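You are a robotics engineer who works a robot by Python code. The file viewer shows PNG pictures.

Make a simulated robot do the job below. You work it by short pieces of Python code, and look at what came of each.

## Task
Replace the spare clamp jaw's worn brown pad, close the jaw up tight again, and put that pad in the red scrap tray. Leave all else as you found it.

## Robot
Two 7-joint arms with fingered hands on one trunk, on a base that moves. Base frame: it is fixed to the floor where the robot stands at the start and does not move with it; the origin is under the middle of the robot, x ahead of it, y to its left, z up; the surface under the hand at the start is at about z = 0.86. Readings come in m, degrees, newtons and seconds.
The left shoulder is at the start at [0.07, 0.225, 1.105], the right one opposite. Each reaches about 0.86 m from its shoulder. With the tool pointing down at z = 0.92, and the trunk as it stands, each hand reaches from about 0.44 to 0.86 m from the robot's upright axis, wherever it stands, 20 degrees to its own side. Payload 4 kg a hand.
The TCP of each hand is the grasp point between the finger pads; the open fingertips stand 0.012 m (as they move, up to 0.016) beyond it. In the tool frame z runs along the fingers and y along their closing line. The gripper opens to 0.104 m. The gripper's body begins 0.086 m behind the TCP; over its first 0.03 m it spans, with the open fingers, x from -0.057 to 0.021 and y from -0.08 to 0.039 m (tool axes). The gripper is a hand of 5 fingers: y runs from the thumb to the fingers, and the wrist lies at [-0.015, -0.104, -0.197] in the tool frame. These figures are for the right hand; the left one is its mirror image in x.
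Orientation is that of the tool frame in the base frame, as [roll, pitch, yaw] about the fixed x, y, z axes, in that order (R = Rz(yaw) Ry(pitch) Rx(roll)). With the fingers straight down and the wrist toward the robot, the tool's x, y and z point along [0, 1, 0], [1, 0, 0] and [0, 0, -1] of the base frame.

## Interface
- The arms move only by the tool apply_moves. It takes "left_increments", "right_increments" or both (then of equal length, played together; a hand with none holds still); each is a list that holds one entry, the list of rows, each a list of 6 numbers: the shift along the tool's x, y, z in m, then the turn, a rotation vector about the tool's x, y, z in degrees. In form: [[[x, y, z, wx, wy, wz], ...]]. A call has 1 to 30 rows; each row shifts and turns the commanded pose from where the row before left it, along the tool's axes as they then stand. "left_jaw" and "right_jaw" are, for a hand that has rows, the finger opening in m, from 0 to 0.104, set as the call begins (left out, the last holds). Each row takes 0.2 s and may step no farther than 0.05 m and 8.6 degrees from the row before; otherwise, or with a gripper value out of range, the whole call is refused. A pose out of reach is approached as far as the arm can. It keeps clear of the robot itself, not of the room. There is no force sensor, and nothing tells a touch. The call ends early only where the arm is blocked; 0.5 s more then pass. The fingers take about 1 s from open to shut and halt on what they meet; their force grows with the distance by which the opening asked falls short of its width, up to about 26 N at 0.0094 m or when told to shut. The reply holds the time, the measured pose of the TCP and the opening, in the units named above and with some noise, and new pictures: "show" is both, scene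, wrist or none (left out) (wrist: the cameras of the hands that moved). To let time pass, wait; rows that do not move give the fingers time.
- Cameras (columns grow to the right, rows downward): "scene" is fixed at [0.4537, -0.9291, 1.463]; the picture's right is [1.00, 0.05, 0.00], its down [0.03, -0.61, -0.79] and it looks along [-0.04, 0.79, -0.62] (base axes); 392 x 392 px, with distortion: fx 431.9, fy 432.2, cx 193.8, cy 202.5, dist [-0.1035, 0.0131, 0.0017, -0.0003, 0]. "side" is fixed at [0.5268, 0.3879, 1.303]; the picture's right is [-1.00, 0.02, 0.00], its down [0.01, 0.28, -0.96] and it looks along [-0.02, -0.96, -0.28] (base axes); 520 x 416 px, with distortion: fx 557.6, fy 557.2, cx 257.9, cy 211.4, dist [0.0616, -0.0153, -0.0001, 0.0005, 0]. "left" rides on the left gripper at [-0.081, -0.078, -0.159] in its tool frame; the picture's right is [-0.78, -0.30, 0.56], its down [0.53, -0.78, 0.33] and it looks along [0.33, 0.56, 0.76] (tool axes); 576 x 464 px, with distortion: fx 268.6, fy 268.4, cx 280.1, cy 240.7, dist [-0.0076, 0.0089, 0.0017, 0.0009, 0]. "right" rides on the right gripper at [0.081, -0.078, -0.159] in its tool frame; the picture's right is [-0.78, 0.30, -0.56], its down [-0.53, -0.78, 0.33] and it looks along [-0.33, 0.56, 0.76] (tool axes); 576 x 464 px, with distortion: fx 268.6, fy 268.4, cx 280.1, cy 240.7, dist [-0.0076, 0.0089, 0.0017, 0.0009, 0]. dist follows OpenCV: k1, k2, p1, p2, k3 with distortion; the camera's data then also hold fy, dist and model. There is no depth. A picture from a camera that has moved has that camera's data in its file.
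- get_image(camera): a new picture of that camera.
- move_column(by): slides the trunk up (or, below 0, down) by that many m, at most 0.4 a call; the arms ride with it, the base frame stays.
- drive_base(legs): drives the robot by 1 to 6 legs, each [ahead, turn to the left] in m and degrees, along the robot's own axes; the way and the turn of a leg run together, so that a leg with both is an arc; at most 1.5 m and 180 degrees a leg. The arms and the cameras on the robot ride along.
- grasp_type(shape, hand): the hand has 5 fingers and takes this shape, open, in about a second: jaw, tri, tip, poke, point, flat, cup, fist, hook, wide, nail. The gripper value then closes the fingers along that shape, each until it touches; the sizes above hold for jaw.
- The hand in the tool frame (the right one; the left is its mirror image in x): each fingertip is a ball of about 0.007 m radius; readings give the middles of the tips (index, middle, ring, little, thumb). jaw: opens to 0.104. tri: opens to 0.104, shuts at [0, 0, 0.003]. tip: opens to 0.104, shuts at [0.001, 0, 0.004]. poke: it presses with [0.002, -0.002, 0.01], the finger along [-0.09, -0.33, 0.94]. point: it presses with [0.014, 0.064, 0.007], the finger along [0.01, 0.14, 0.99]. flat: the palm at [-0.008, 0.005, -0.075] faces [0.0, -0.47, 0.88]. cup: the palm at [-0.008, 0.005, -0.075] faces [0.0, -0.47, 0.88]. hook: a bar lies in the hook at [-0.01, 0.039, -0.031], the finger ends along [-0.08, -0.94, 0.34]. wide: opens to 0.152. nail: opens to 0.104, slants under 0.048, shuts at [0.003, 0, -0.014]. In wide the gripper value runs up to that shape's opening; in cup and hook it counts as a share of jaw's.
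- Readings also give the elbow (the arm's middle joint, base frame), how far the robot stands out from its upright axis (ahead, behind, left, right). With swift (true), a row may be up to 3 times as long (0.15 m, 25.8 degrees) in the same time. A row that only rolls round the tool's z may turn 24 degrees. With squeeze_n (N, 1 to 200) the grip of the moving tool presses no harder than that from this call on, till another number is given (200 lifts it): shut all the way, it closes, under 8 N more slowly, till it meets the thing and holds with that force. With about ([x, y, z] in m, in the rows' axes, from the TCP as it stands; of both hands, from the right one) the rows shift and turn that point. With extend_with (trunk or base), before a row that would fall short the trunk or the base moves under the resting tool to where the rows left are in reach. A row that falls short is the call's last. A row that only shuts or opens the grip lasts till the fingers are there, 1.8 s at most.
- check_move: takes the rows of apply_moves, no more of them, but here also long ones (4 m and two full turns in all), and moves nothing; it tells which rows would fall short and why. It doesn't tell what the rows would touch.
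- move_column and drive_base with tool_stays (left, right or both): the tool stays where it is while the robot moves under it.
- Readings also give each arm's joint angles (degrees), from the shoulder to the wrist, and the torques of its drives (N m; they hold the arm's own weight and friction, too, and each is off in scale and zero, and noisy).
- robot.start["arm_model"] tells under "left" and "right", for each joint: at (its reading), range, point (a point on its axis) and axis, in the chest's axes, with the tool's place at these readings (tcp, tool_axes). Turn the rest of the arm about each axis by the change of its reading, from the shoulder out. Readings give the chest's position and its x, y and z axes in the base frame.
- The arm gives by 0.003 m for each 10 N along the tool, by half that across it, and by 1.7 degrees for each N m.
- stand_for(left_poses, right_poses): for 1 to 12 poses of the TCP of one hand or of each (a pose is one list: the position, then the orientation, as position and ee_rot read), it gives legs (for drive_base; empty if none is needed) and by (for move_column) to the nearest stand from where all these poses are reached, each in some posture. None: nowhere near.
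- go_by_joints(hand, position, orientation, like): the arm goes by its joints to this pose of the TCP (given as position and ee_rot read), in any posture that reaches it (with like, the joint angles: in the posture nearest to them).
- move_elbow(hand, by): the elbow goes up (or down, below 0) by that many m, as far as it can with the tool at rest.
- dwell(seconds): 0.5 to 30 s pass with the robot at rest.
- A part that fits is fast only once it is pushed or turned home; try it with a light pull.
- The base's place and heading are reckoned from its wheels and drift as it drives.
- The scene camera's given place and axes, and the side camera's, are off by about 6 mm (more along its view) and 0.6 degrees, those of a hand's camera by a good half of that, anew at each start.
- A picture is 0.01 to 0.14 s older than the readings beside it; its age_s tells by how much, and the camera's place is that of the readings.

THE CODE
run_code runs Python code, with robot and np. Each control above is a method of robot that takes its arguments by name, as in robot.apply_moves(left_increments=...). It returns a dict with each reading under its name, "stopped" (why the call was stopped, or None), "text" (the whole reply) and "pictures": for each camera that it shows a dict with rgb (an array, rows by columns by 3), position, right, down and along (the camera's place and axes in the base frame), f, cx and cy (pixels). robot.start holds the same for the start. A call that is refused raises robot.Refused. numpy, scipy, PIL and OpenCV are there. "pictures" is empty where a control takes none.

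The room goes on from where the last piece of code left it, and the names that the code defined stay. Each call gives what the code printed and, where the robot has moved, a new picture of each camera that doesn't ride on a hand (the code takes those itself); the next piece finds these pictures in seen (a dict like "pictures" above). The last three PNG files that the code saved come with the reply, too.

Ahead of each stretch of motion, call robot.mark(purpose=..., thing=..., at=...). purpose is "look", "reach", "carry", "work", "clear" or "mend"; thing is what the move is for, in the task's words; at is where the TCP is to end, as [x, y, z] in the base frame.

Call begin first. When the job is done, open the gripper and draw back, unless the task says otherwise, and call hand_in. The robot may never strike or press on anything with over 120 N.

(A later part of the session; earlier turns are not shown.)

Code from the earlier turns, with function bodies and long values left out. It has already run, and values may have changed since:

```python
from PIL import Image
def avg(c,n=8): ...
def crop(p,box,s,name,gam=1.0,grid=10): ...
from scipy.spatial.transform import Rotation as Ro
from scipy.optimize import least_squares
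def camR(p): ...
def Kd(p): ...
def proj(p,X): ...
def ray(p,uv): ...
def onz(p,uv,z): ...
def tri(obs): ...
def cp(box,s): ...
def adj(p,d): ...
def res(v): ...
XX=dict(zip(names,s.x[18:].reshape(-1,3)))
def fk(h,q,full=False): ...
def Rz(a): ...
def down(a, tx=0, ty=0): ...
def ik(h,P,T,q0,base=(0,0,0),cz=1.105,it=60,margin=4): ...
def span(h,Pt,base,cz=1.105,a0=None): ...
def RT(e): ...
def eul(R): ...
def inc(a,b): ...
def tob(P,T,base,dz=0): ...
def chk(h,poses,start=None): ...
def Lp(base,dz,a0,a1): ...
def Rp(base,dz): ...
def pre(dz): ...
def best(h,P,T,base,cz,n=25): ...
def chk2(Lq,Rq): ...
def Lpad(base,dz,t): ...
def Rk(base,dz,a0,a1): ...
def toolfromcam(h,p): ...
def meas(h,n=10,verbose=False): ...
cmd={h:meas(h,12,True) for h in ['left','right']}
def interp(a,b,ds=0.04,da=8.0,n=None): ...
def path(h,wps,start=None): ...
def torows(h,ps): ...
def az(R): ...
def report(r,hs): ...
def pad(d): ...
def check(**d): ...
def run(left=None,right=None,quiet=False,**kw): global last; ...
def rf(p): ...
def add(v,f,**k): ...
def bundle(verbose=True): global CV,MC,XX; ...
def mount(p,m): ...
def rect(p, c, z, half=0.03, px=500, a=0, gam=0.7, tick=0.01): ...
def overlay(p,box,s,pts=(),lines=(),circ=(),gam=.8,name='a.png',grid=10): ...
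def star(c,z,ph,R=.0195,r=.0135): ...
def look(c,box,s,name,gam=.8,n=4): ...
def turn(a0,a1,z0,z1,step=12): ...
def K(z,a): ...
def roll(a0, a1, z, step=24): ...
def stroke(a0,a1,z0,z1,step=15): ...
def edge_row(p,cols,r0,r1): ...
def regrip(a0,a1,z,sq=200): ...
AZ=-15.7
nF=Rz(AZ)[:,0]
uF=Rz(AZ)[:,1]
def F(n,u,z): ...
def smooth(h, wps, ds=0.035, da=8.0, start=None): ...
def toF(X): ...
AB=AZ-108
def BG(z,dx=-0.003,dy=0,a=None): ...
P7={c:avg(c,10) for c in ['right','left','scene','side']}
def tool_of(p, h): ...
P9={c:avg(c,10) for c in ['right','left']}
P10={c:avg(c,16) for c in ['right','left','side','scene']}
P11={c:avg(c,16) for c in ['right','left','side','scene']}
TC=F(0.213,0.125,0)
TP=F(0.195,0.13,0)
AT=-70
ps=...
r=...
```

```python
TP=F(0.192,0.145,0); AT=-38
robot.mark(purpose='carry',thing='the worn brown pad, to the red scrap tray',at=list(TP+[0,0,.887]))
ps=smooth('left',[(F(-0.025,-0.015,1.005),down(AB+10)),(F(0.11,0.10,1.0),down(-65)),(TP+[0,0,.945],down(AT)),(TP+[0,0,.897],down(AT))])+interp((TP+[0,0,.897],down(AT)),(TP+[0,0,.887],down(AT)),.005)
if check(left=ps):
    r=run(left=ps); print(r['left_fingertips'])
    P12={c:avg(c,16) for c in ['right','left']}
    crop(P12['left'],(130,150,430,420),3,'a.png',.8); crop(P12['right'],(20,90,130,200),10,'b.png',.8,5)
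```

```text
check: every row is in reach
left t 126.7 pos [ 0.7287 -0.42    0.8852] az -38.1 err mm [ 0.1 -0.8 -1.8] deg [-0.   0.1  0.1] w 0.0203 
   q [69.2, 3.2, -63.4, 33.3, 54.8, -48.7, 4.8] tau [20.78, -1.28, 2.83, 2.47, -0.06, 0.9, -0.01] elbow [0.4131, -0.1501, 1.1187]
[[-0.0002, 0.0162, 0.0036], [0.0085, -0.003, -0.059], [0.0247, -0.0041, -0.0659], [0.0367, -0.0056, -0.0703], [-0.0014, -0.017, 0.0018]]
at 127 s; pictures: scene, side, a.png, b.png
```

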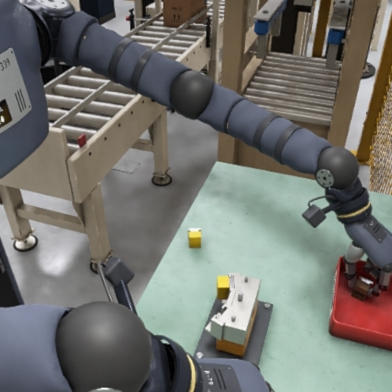

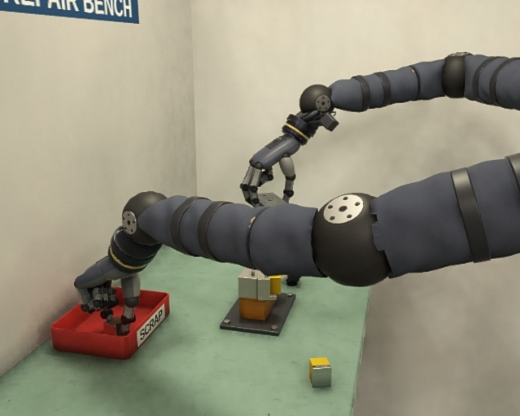

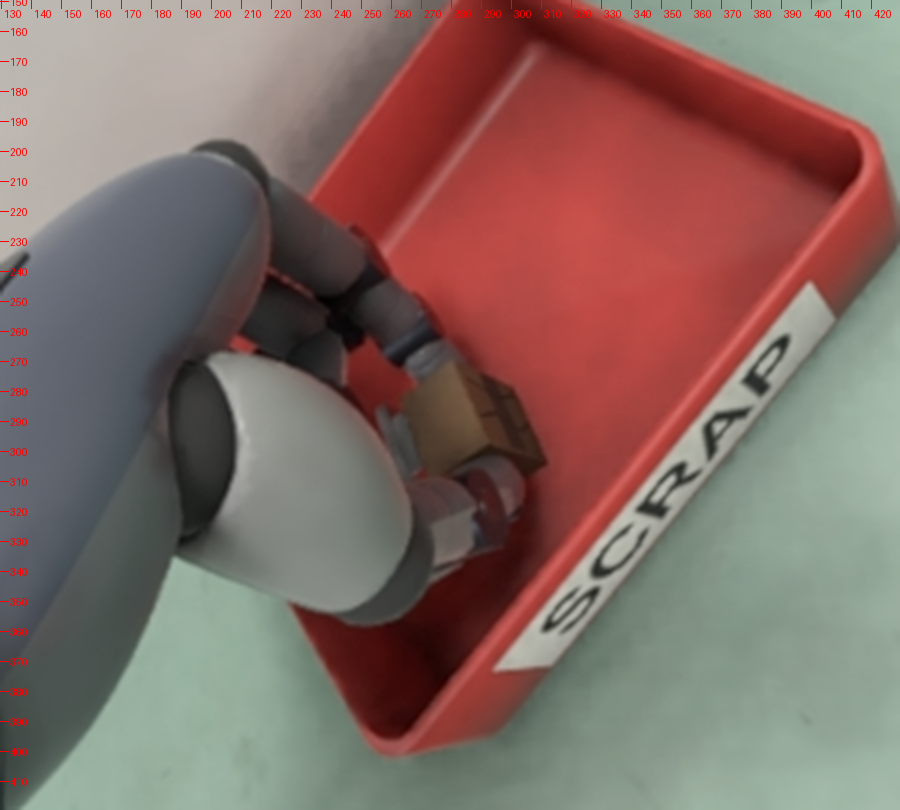

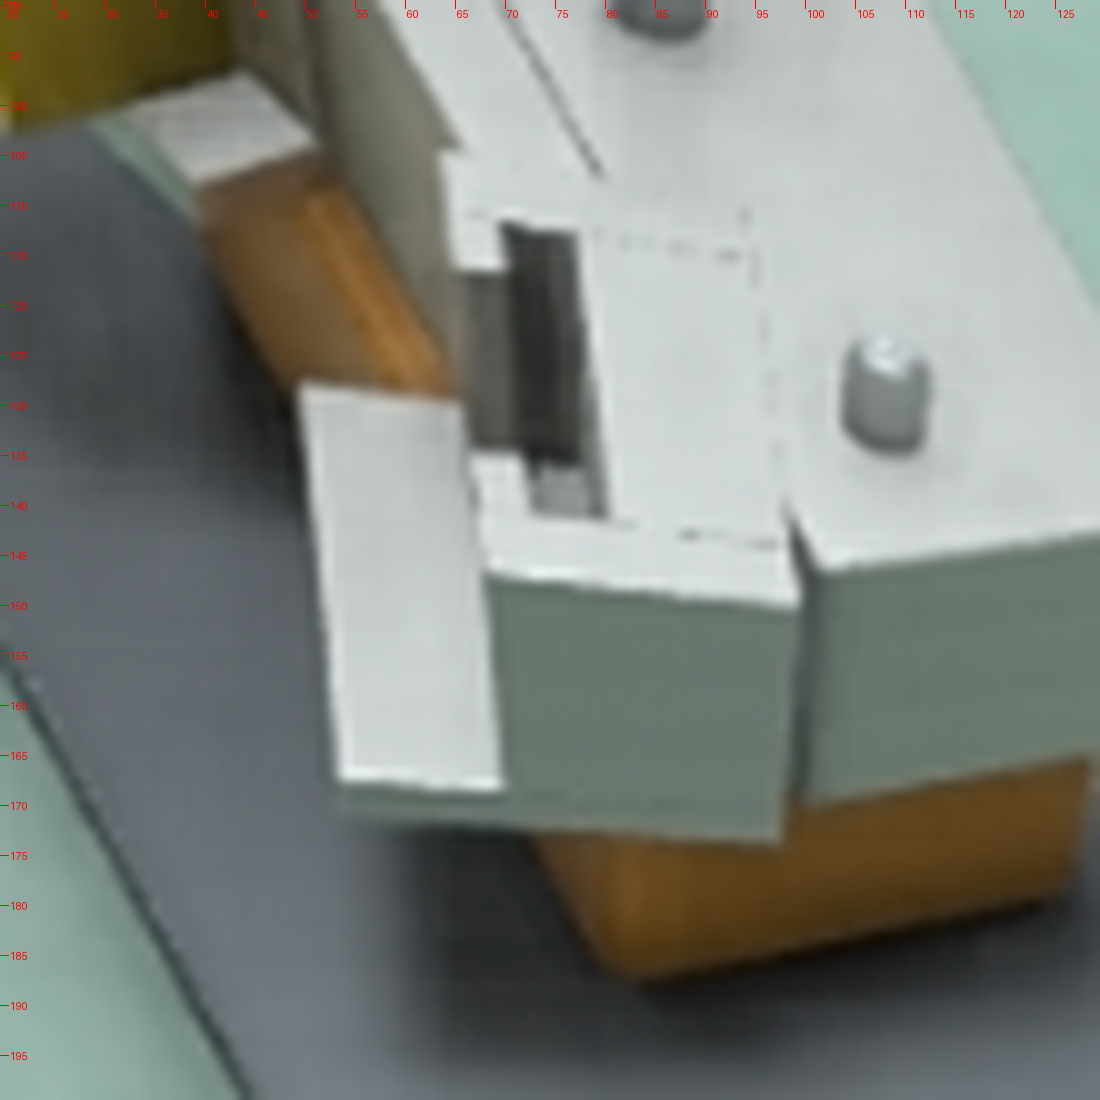

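```python
robot.mark(purpose='clear',thing='the worn brown pad',at=list(TP+[0,0,.95]))
r=run(left=[cmd['left']],left_jaw=0.042,quiet=True)
SC=np.mean([XX[k] for k in ['s--','s+-','s++','s-+']],0); SC[2]=0; AS=AZ+22.4
def SG(z,dx=0.0,dy=0.0,a=None):
    R=down(AS if a is None else a); return (SC+R@[dx,dy,0]+[0,0,z],R)
ps=smooth('left',[(TP+[0,0,.94],down(AT)),(F(0.1,0.16,.97),down(-22)),(F(-0.11,0.178,.95),down(AS)),SG(.915)])
robot.mark(purpose='reach',thing='the new yellow pad',at=list(SG(.915)[0]))
if check(left=ps):
    r=run(left=ps); print(r['left_fingertips'])
    P13={c:avg(c,16) for c in ['right','left']}
    crop(P13['left'],(245,245,345,345),10,'a.png',.9,5); crop(avg('side',4),(40,270,190,370),6,'b.png',.8)
```

```text
check: every row is in reach
left t 131.3 pos [ 0.4251 -0.2983  0.9158] az 6.7 err mm [0.1 1.  0.8] deg [ 0.1 -0.1  0. ] w 0.0431 
   q [59.3, 29.5, -82.9, 126.1, 27.4, -111.6, 105.3] tau [12.06, -0.67, 4.98, 1.67, -0.55, 0.0, -0.14] elbow [0.3962, 0.0002, 1.0777]
[[0.0001, 0.0286, 0.0029], [0.0077, -0.0047, -0.0465], [0.0246, -0.0074, -0.0552], [0.0361, -0.0076, -0.0616], [-0.0011, -0.0291, 0.0026]]
at 131 s; pictures: scene, side, a.png, b.png
```

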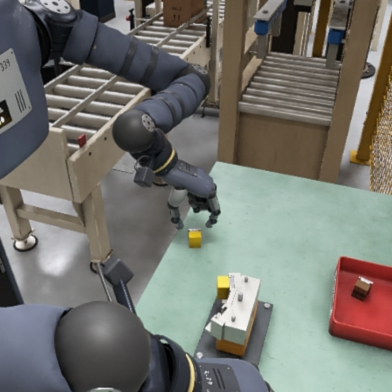

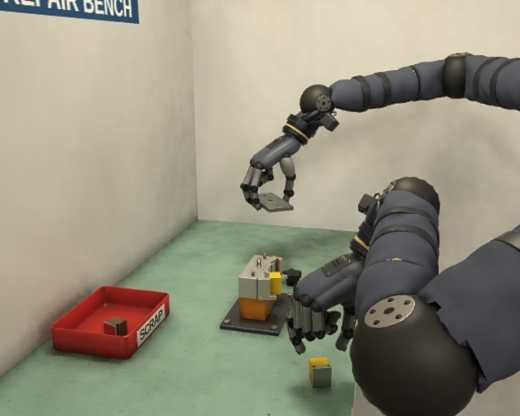

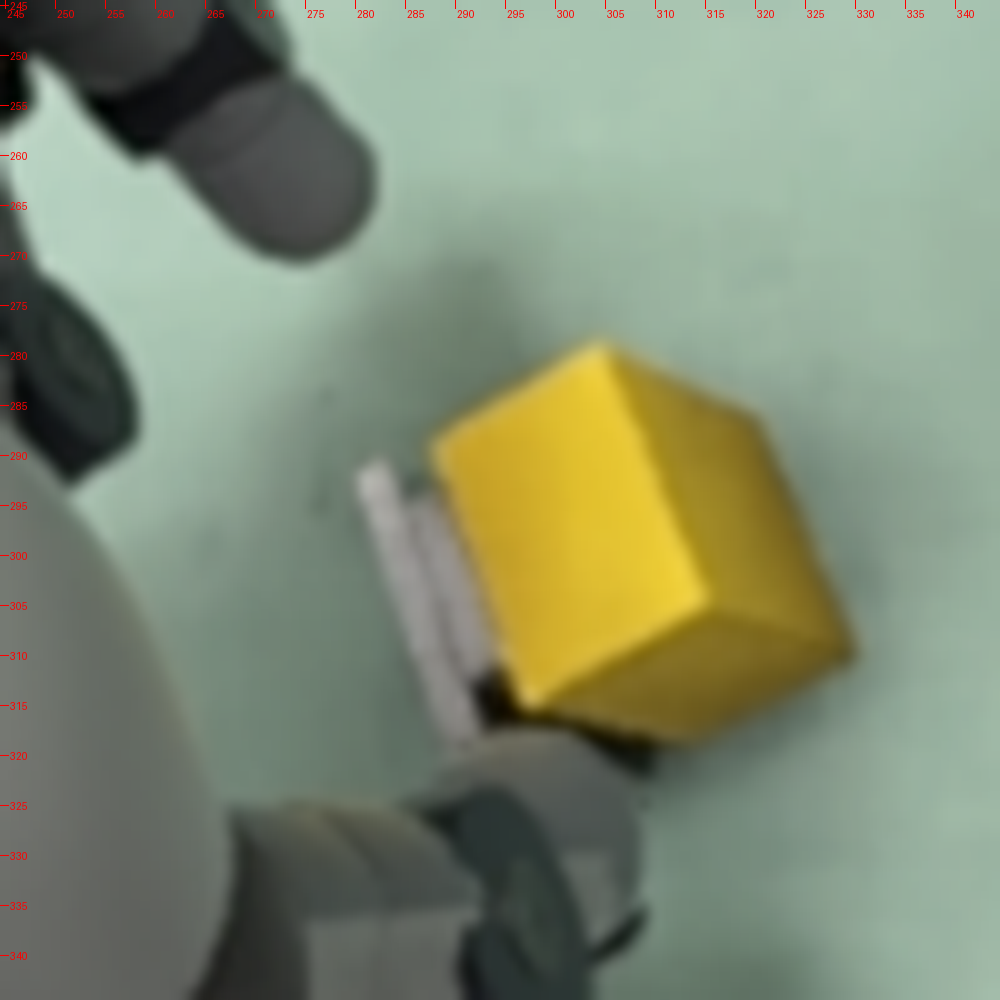

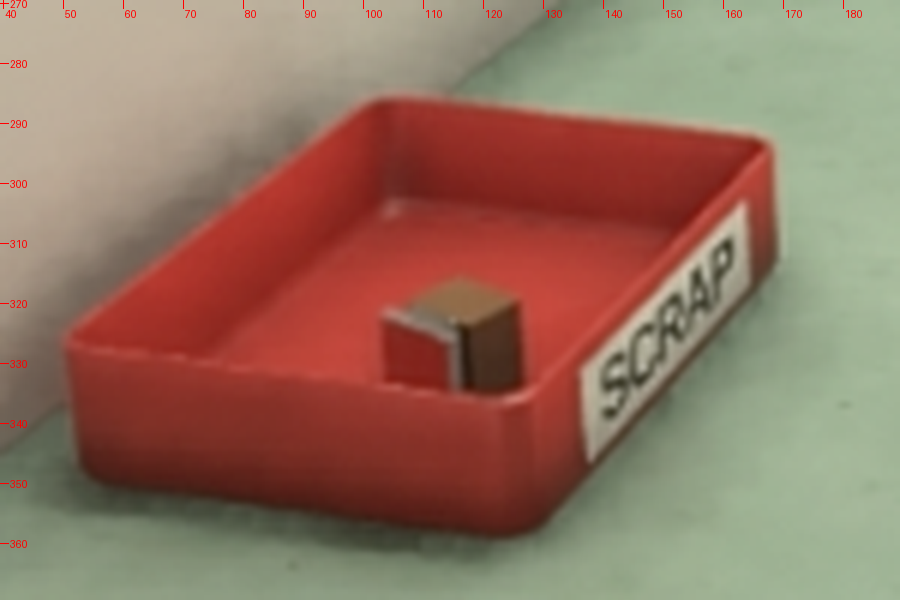

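```python
from scipy.ndimage import map_coordinates, gaussian_filter1d
def find_edges(p,segs,rng_=2.0,step=1.2,trim=1.8,minG=4):
    img=p['rgb'].astype(float); out=[]
    s=np.arange(-rng_-2,rng_+2.01,.1)
    for k,(A,B) in enumerate(segs):
        a,b=proj(p,[A,B]); L=np.linalg.norm(b-a); d=(b-a)/L; nrm=np.array([-d[1],d[0]])
        for t in np.arange(trim,L-trim+1e-6,step)/L:
            c=proj(p,A+(B-A)*t)[0]
            prof=0
            for o in (-.7,0,.7):
                q=c+s[:,None]*nrm+o*d
                prof=prof+np.array([map_coordinates(img[...,ch],[q[:,1],q[:,0]],order=1) for ch in range(3)])/3
            g=np.linalg.norm(gaussian_filter1d(prof,6,axis=1,order=1),axis=0)*10
            ii=np.where(np.abs(s)<=rng_)[0]; i=ii[g[ii].argmax()]
            if i in (ii[0],ii[-1]) or g[i]<minG: continue
            ds=.1*.5*(g[i-1]-g[i+1])/(g[i-1]-2*g[i]+g[i+1])
            out.append((k,t,c+(s[i]+ds)*nrm,nrm))
    return out
def edge_res(p,segs,E):
    if not E: return np.zeros(0)
    X=np.array([segs[k][0]+(segs[k][1]-segs[k][0])*t for k,t,_,_ in E])
    return ((proj(p,X)-[e[2] for e in E])*[e[3] for e in E]).sum(1)
def fit(model,x0,sig,rngs=(3,2,1.3),verbose=True):
    # model(x)-> list of (camera, segs)
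    x=np.array(x0,float); sig=np.array(sig,float)
    for rg in rngs:
        Es=[find_edges(p,sg,rg) for p,sg in model(x)]
        f=lambda v:np.r_[np.concatenate([edge_res(p,sg,E) for (p,sg),E in zip(model(v),Es)])/.35,(v-x0)/sig]
        s=least_squares(f,x,loss='soft_l1',x_scale=sig); x=s.x
    if verbose:
        for (p,sg),E in zip(model(x),Es):
            r=edge_res(p,sg,E); print('n',len(r),'rms %.2f'%np.sqrt((r**2).mean()) if len(r) else '', 'per edge',[round(float(np.median(r[[e[0]==k for e in E]])),2) if any(e[0]==k for e in E) else None for k in range(len(sg))])
        print('sd',np.sqrt(np.diag(np.linalg.inv(s.jac.T@s.jac))).round(2))
    return x
def place(P,R,segs): return [(P+R@np.array(a)*1e-3,P+R@np.array(b)*1e-3) for a,b in segs]
def dpose(P,R,x): return P+R@x[:3]*1e-3,R@Ro.from_rotvec(np.radians(x[3:6])).as_matrix()
def blockedges(T=17.3,W=24,H=30,held=False):
    f,b,w=8.65-T,8.65,W/2
    e=[((f,w,0),(b,w,0)),((f,-w,0),(f,w,0)),((b,-w,0),(b,w,0)),((f,w,H),(f,-w,H))]
    if held: e+=[((f,w,12),(f,w,H)),((f,-w,0),(f,-w,H)),((f,-w,0),(f+8,-w,0)),((f,-w,H),(f+5,-w,H))]
    else: e+=[((f,w,0),(f,w,H)),((f,-w,0),(f,-w,H)),((f,-w,0),(b,-w,0)),((f,-w,H),(b,-w,H))]
    return e
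p=mount(P13['left'],MC['left']); tp,tR=tool_of(P13['left'],'left')
S0=(SC+[0,0,.8847],down(AS))
m=lambda x:[(p,place(*dpose(*S0,x),blockedges(*x[6:9])))]
x=fit(m,[0,0,0,0,0,0,17.3,24,30],[3,3,.5,.2,.2,3,1,1,1]); print(x)
Sp,SR=dpose(*S0,x); print('in tool',tR.T@(Sp-tp)*1e3,az(SR),az(tR),tp-cmd['left'][0])
overlay(p,(265,265,340,335),14,lines=m(x)[0][1],gam=.9,grid=5)
```

```text
n 126 rms 0.17 per edge [-0.07, -0.06, -0.12, 0.01, -0.18, 0.05, -0.03, 0.02]
sd [0.26 0.22 0.49 0.19 0.25 0.27 0.12 0.12 0.38]
[-0.001  -1.0065  0.0101  0.0886  0.2571 -0.1191 17.7388 23.8784 29.8845]
in tool [-0.023  -0.4331 30.6697] 6.819294661736819 6.6747120829565825 [-0.0006 -0.0001  0.0004]
at 131 s; pictures: a.png
```

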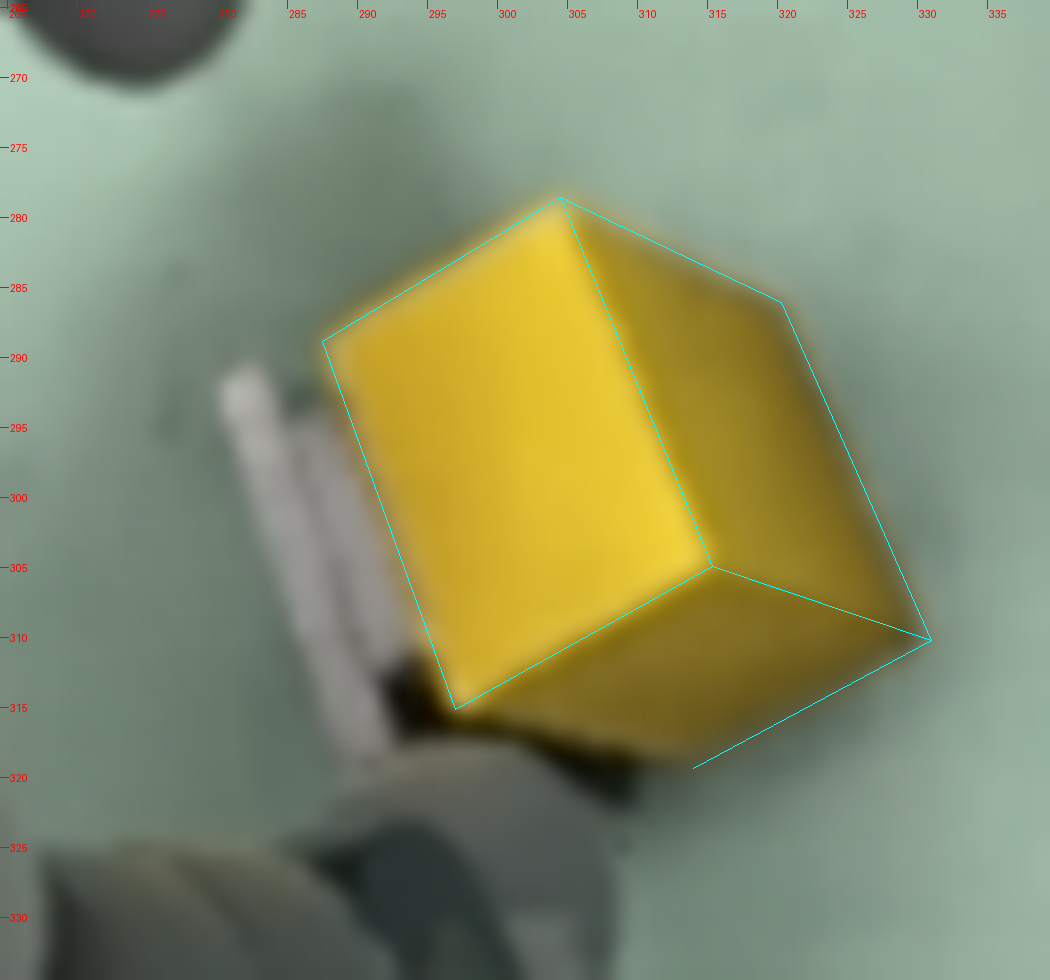

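```python
r=run(left=path('left',[SG(.8808,-0.0017,-0.0005)+(.009,)]),left_jaw=0.036,quiet=True)
r=run(left=[cmd['left']],left_jaw=0.0,squeeze_n=20); print(r['left_fingertips'])
robot.mark(purpose='carry',thing='the new yellow pad, to the empty slot',at=list(BG(.98,.001,.0008)[0]))
P14=avg('left',12)
crop(P14,(230,235,335,345),10,'a.png',.8)
def inhand(p0,x0=(1,0,-3.7,0,0,0),T=17.8,sig=(3,3,1.5,4,4,4),show=None):
    p=mount(p0,MC['left']); tp,tR=tool_of(p0,'left')
    m=lambda x:[(p,place(*dpose(tp,tR,x),blockedges(T,23.9,29.9,True)))]
    x=fit(m,x0,sig)
    if show: overlay(p,(250,255,325,325),14,lines=m(x)[0][1],gam=.8,grid=5,name=show)
    return x
print('new',inhand(P14,show='b.png'))
for q in (P9,P10,P11): print('old',inhand(q['left'],T=17.3))
```

```text
left t 134.0 pos [ 0.4232 -0.3018  0.8817] az 6.6 err mm [-1.6 -0.7  0.9] deg [-0.   0.1  0.1] w 0.0203 
   q [57.2, 29.3, -86.7, 123.1, 23.8, -107.6, 106.6] tau [12.36, 0.36, 5.35, 2.19, -0.67, -0.11, -0.05] elbow [0.3904, 0.0028, 1.0643]
[[-0.0011, 0.0175, 0.0044], [0.0081, -0.0041, -0.0522], [0.0255, -0.0069, -0.0597], [0.0358, -0.0087, -0.0656], [0.0, -0.0151, 0.0035]]
n 112 rms 0.32 per edge [0.18, -0.22, 0.41, 0.05, -0.0, 0.1, -0.3, -0.45]
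sd [0.31 0.32 0.58 0.39 0.21 0.32]
new [ 1.1032  0.3343 -6.0023  1.2213  0.8767  1.5047]
n 113 rms 0.30 per edge [0.12, -0.06, 0.06, 0.06, -0.14, 0.06, -0.11, -0.5]
sd [0.26 0.26 0.5  0.37 0.19 0.32]
old [-0.3169 -0.9776 -5.2749  1.3848 -0.1305  1.2215]
n 115 rms 0.35 per edge [0.26, -0.11, 0.43, 0.08, -0.07, 0.08, 0.04, -0.45]
sd [0.31 0.32 0.62 0.35 0.2  0.32]
old [-1.1559  0.1341 -3.2178  2.3016  1.6317  0.6111]
n 115 rms 0.31 per edge [0.25, -0.09, 0.26, 0.01, -0.02, 0.04, -0.09, -0.51]
sd [0.28 0.3  0.57 0.34 0.2  0.3 ]
old [-1.1377 -0.1349 -3.2785  1.4853 -1.7899  1.0633]
at 134 s; pictures: scene, side, a.png, b.png
```

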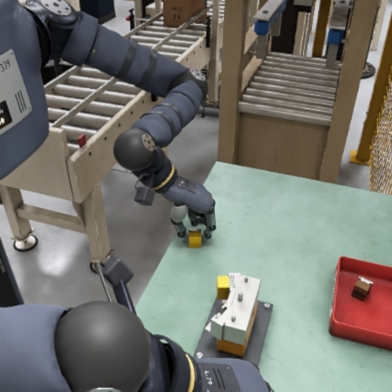

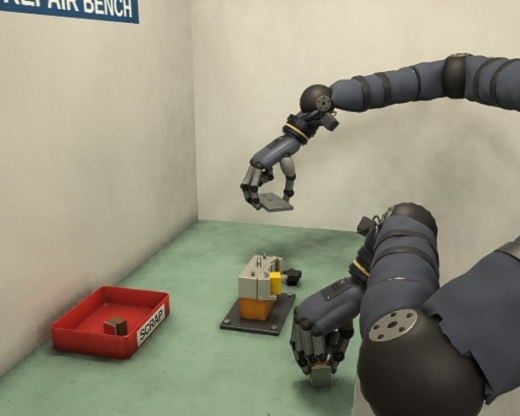

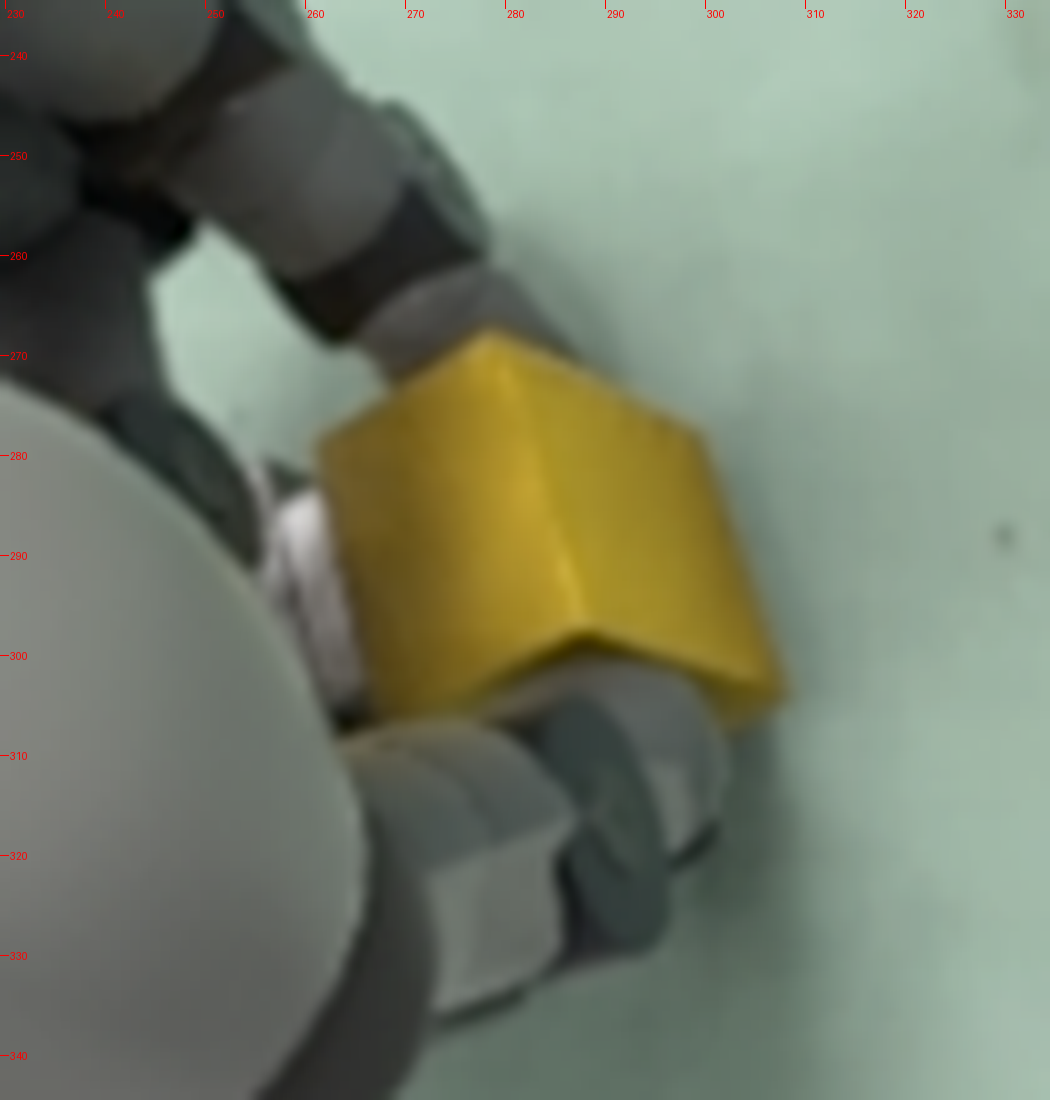

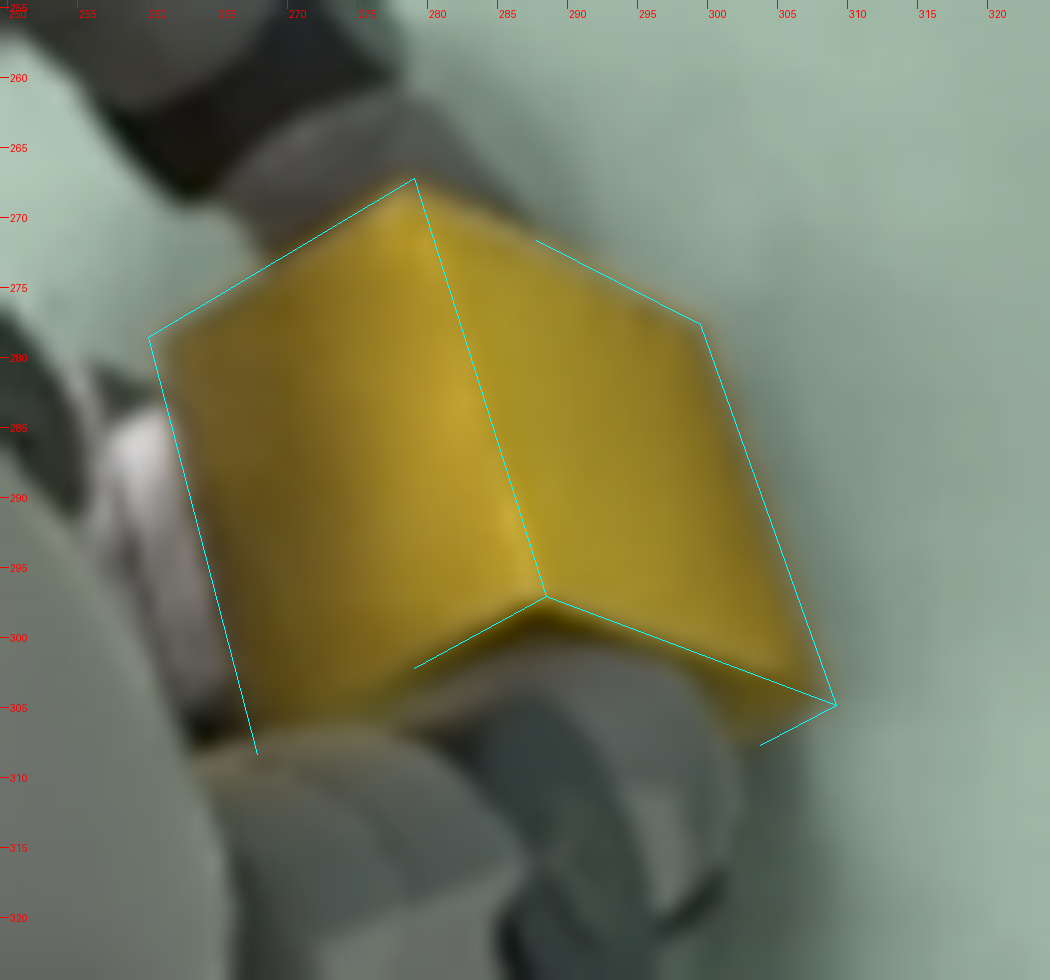

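```python
ps=interp(cmd['left'],SG(.895,-0.0017,-0.0005),.008)
ps+=smooth('left',[(SC+[0,-0.01,.94],down(AS-15)),(F(-0.08,0.06,1.0),down(-80)),BG(.998,0,0),BG(.98,0,0)],start=ps[-1])+[BG(.976,0,0),BG(.974,0,0)]
if check(left=ps):
    r=run(left=ps); print(r['left_fingertips'])
    P15={c:avg(c,16) for c in ['right','left']}
    print(tool_of(P15['left'],'left')[0]); print('new',inhand(P15['left'],show='a.png'))
    crop(P15['right'],(20,90,130,200),10,'b.png',.7,5)
```

```text
check: every row is in reach
left t 138.9 pos [ 0.4625 -0.5251  0.9731] az -124.0 err mm [-0.9 -1.2 -0.9] deg [0.2 0.  0.3] w 0.0194 
   q [75.9, 2.9, -75.8, 62.9, 100.6, -72.4, -54.5] tau [17.99, -1.29, 6.09, 1.23, 0.45, 0.54, -0.08] elbow [0.4196, -0.1576, 1.1495]
[[-0.0018, 0.0183, 0.0036], [0.0079, -0.0017, -0.0592], [0.0252, -0.0041, -0.0662], [0.0371, -0.0052, -0.0697], [-0.0022, -0.0153, 0.0032]]
[ 0.4621 -0.524   0.9736]
n 113 rms 0.19 per edge [-0.0, 0.03, -0.11, 0.06, -0.05, -0.06, 0.04, -0.24]
sd [0.25 0.27 0.49 0.32 0.19 0.28]
new [ 1.8346  1.3162 -3.0356  1.0957 -3.7375 -0.5405]
at 139 s; pictures: scene, side, a.png, b.png
```

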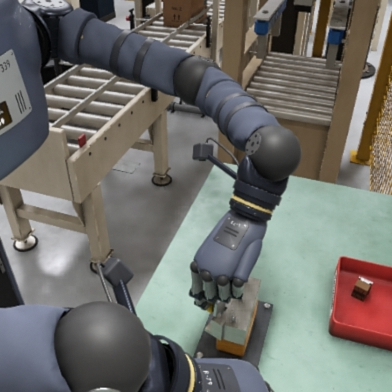

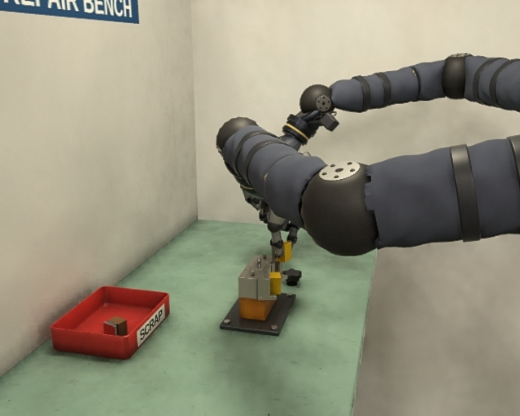

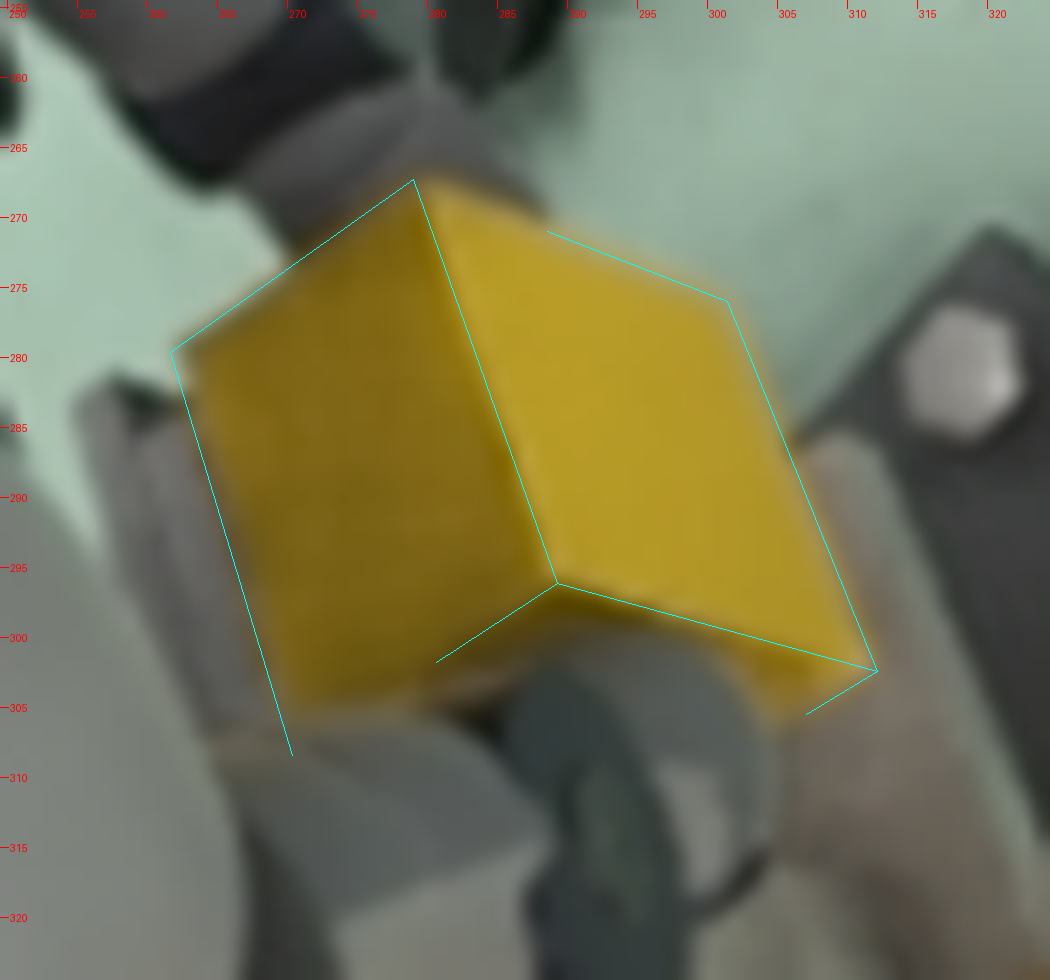

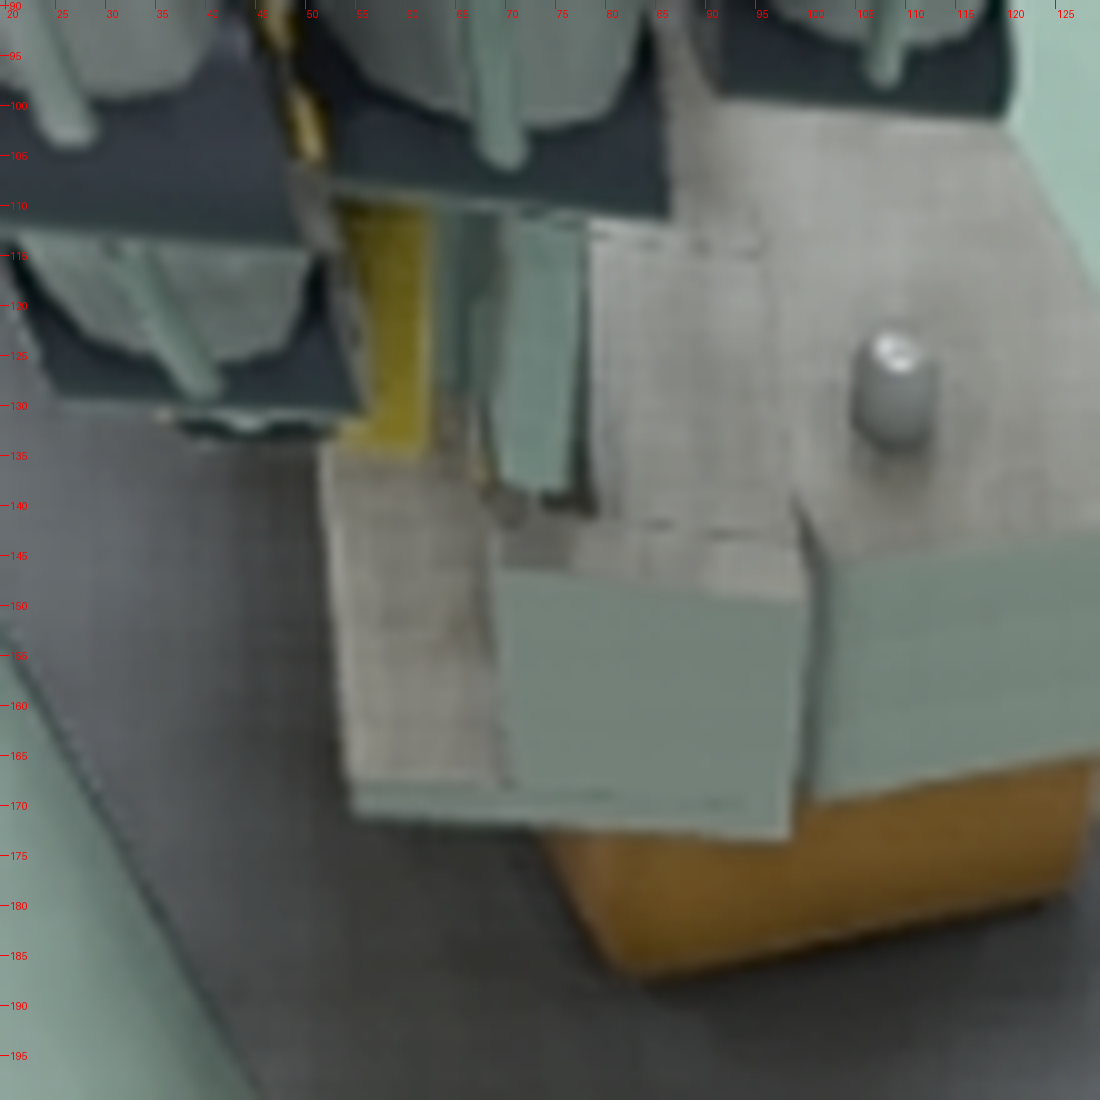

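```python
SE=(F(-0.0352,-0.0284,.9422),down(AB))     # seat frame: pad's frame when seated, z=0 at the seat's top
def seatR(d,empty):
    xf,xl,xr,hw,hn,W,H,xd,xb,t=d
    e=[((xf,W,0),(xb,W,0)),((xd,-W if empty else 2,H),(xd,W,H)),((xd,W,H),(xf,W,H)),((xd,W,H+t),(xb,W,H+t)),((xf,W,0),(xf,W,H))]
    if empty: e+=[((xd,-W,H),(xf,-W,H)),((xr,-hw,0),(xr,hw,0)),((xl-1,-hw,0),(xr+1,-hw,0)),((xl-1,hw,0),(xr+1,hw,0)),((xl,-hw-1,0),(xl,-hn+1,0)),((xl,hw+1,0),(xl,hn-1,0)),((xf-1,-hn,0),(xl+1,-hn,0)),((xf-1,hn,0),(xl+1,hn,0)),((xf,-W,0),(xf,-hn,0))]
    return e
def seatL(d):
    xf,xl,xr,hw,hn,W,H,xd,xb,t=d
    return [((xf,W,0),(xb,W,0))]
def dcam(p,x,c=None):
    # small move of the camera about a point near the seat (mm, deg in world axes)
    c=SE[0] if c is None else c; R=Ro.from_rotvec(np.radians(x[3:6])).as_matrix()
    return adj(p,np.r_[R@(p['position']-c)+c+x[:3]*1e-3-p['position'],np.radians(x[3:6])])
d0=np.array([9,12.6,17.4,13.4,8.4,19,30,-2,28,4.])
pR=dict(CV['R7']); pR['rgb']=P12['right']['rgb']
pL=CV['L7']
def oldL(x):  # old pad seated, L7
    return place(*dpose(*SE,x),blockedges(17.3,23.9,29.9,True)[:4])
m=lambda x:[(dcam(pR,x[:6]),place(*SE,seatR(x[6:16],True)))]
x=fit(m,np.r_[np.zeros(6),d0],[1.5,1.5,1.5,.2,.2,.2, .02,1,1,1,1,1,.5,2,2,1],rngs=(3,2,1.3,1.3)); print(x.round(2))
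dS=x[6:16]; pR0=dcam(pR,x[:6])
overlay(pR0,(35,95,115,185),12,lines=m(x)[0][1],gam=1,grid=5,name='a.png')
overlay(pL,(255,265,335,345),13,lines=place(*SE,seatR(dS,True)),gam=.7,grid=5,name='b.png')
```

```text
n 186 rms 0.13 per edge [-0.03, 0.02, 0.03, 0.0, -0.05, -0.05, 0.0, 0.03, 0.06, 0.12, 0.13, 0.06, 0.08, 0.11]
sd [0.53 0.75 1.17 0.19 0.18 0.13 0.02 0.11 0.09 0.12 0.12 0.13 0.26 0.11 2.   0.2 ]
[-0.19  0.57 -0.08  0.03  0.01 -0.2   9.   12.09 16.9  13.3   8.33 18.93 30.4  -1.29 28.    5.57]
at 139 s; pictures: a.png, b.png
```

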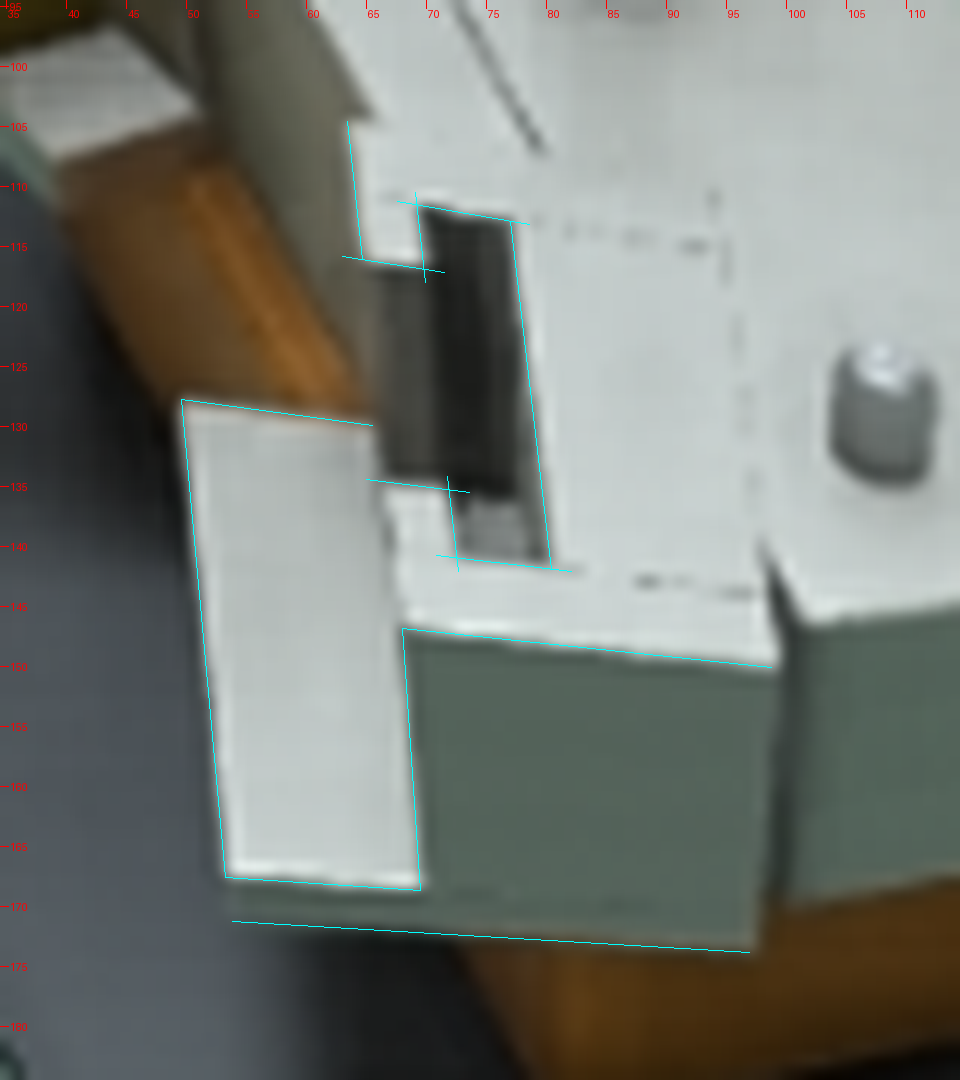

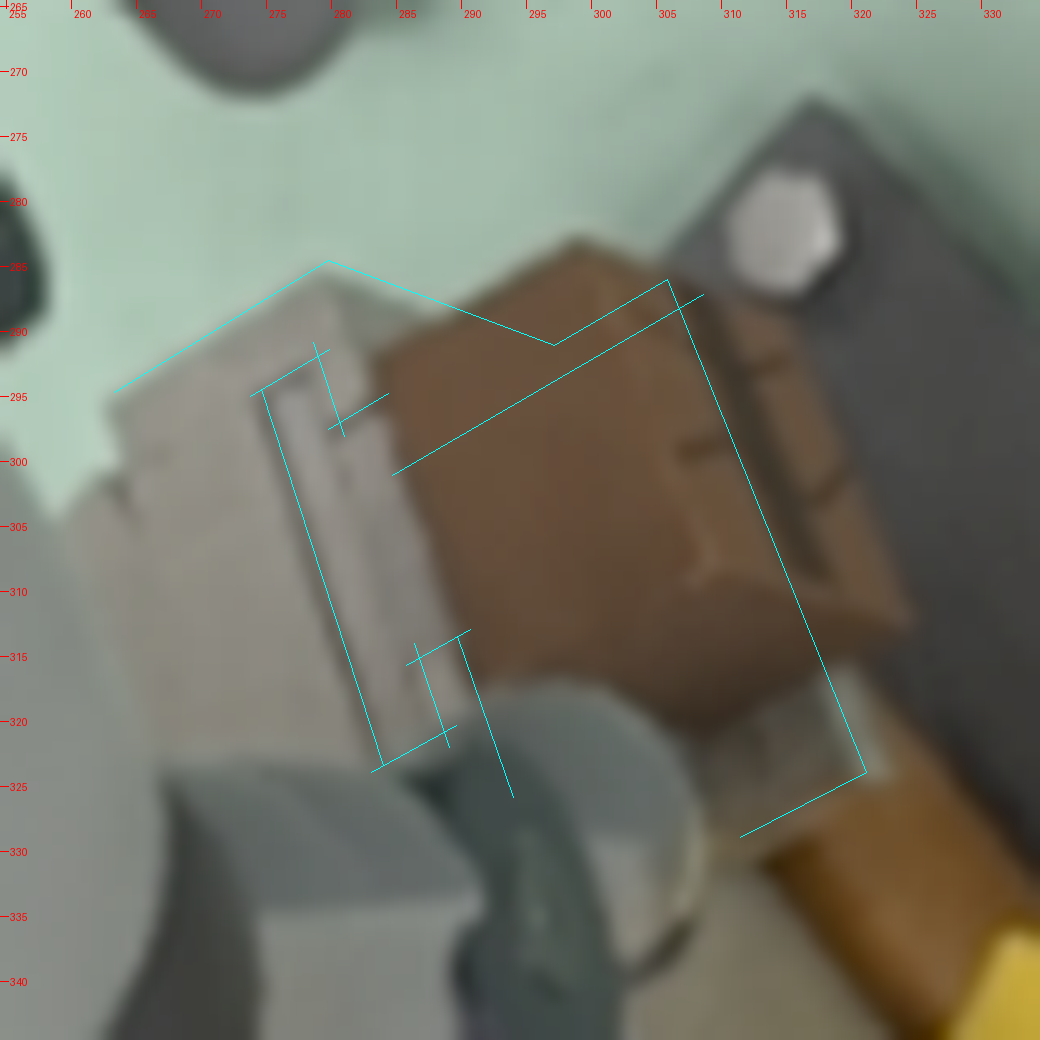

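```python
# left camera in the seat's frame: shift so that the slot's lines match in L7
sh=SE[1]@np.array([.0007,-.0005,0])
pL7=adj(CV['L7'],np.r_[-sh,0,0,0])
fixL=[(XX[a]-sh,XX[b]-sh) for a,b in [('y1','y2'),('y1','y3'),('y1b','y2b'),('y1','y1b'),('y2','y2b')]]
fixL+=[(XX['c--']-sh,XX['c-+']-sh),(XX['c--']-sh,XX['c--']-sh+nF*.014),(XX['c-+']-sh,XX['c-+']-sh+nF*.08)]
fixL+=[(XX['y2']-sh,XX['y2']-sh+XX['y3']-XX['y1'])]
def snap(p,segs):
    out=[]
    for A,B in segs:
        for it in range(3):
            E=find_edges(p,[(A,B)],2 if it==0 else 1.3); r=edge_res(p,[(A,B)],E); t=np.array([e[1] for e in E])
            c=least_squares(lambda c:(c[0]*(1-t)+c[1]*t-r)/.3,[0,0],loss='soft_l1').x
            nrm=E[0][3]; R=camR(p)
            A,B=[X-R@np.r_[nrm,0]*k*((X-p['position'])@R[:,2])/p['f'] for X,k in zip((A,B),c)]
        out.append((A,B))
    return out
fixL=snap(pL7,fixL)
fixR=place(*SE,[s for i,s in enumerate(seatR(dS,False))])+[(XX['c--'],XX['c--']+nF*.098),(XX['c--'],XX['c--']+uF*.05)]
fixR=snap(pR0,fixR)
offL=pL7['position']-mount(P7['left'],MC['left'])['position']
def padR(top):
    a=top
    return [((12.65,13,a),(12.65,13,30)),((16.65,13,a),(16.65,13,30)),((11.8,13,30),(17.5,13,30)),((8.65,12,a+3),(8.65,12,30)),((2.5,12,30),(9.2,12,30))]
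def padfit(Q,x0,T=17.8,top=2,show=True,useR=True):
    pl=adj(mount(Q['left'],MC['left']),np.r_[offL,0,0,0]); pr=dict(pR0); pr['rgb']=Q['right']['rgb']
    xl=fit(lambda x:[(dcam(pl,x),fixL)],np.zeros(6),[.7,.7,.7,.15,.15,.15],verbose=False); pl=dcam(pl,xl)
    xr=fit(lambda x:[(dcam(pr,x),fixR)],np.zeros(6),[.7,.7,.7,.15,.15,.15],verbose=False); pr=dcam(pr,xr)
    print('cam shifts',xl.round(2),xr.round(2))
    def m(x):
        P_,R_=dpose(*SE,x); P_=P_+SE[1]@(np.array([14.65,0,0])*1e-3)-R_@(np.array([14.65,0,30])*1e-3)   # x = flange's bottom middle
        return [(pl,place(P_,R_,blockedges(T,23.9,29.9,True)))]+([(pr,place(P_,R_,padR(top)))] if useR else [])
    x=fit(m,x0,[3,3,3,4,4,4],rngs=(2.5,1.8,1.3,1.3))
    if show:
        a=overlay(pl,(255,255,325,330),10,lines=m(x)[0][1]+fixL,gam=.7,grid=5,name=None)
        b=overlay(pr,(45,100,100,175),10,lines=m(x)[-1][1]+place(*SE,seatR(dS,True)[6:9]),gam=.7,grid=5,name=None)
        Image.fromarray(np.hstack([np.array(a),np.array(b)])).save(show if isinstance(show,str) else 'a.png')
    print('flange bottom (x back, y out, z down; tilt)',x.round(2)); return x
padfit(P11,[-2.7,0,-9,0,-2,0],17.3,show='a.png')
x15=padfit(P15,[-2.4,0,-3,0,-3.7,0],show='b.png')
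padfit(P10,[0,0,3,0,1.6,0],17.3,show='c.png',useR=False)
```

```text
cam shifts [-0.86 -0.27  0.57 -0.02  0.1   0.05] [  5.32   8.34 -16.36   0.05   1.68   0.81]
n 114 rms 0.32 per edge [0.11, -0.16, 0.39, 0.1, 0.14, -0.04, 0.03, -0.42]
n 72 rms 0.45 per edge [-0.19, -0.05, -0.17, 0.76, 0.1]
sd [0.06 0.12 0.1  0.33 0.15 0.15]
flange bottom (x back, y out, z down; tilt) [-2.6   0.67 -6.72  1.72 -2.3   0.85]
cam shifts [-1.01 -1.06 -0.44  0.03  0.11 -0.03] [  4.71   8.62 -16.35   0.03   1.79   0.86]
n 91 rms 0.48 per edge [None, 0.14, -0.0, 0.1, 0.12, 0.23, 2.21, -0.09]
n 74 rms 0.52 per edge [-0.54, 0.4, -0.12, 0.13, 0.3]
sd [0.07 0.15 0.11 0.64 0.17 0.19]
flange bottom (x back, y out, z down; tilt) [-2.37  2.19 -3.53 -1.59 -3.43 -0.9 ]
cam shifts [-0.37  0.9   0.64  0.    0.13  0.01] [  5.55   8.33 -16.6   -0.02   1.77   0.82]
n 108 rms 0.45 per edge [-0.27, 0.16, -0.13, 0.04, -0.78, 0.42, 0.25, 0.1]
sd [0.24 0.36 0.61 0.37 0.21 0.38]
flange bottom (x back, y out, z down; tilt) [-1.99  0.41 -0.63 -3.92  1.91  2.51]
at 139 s; pictures: a.png, b.png, c.png
```

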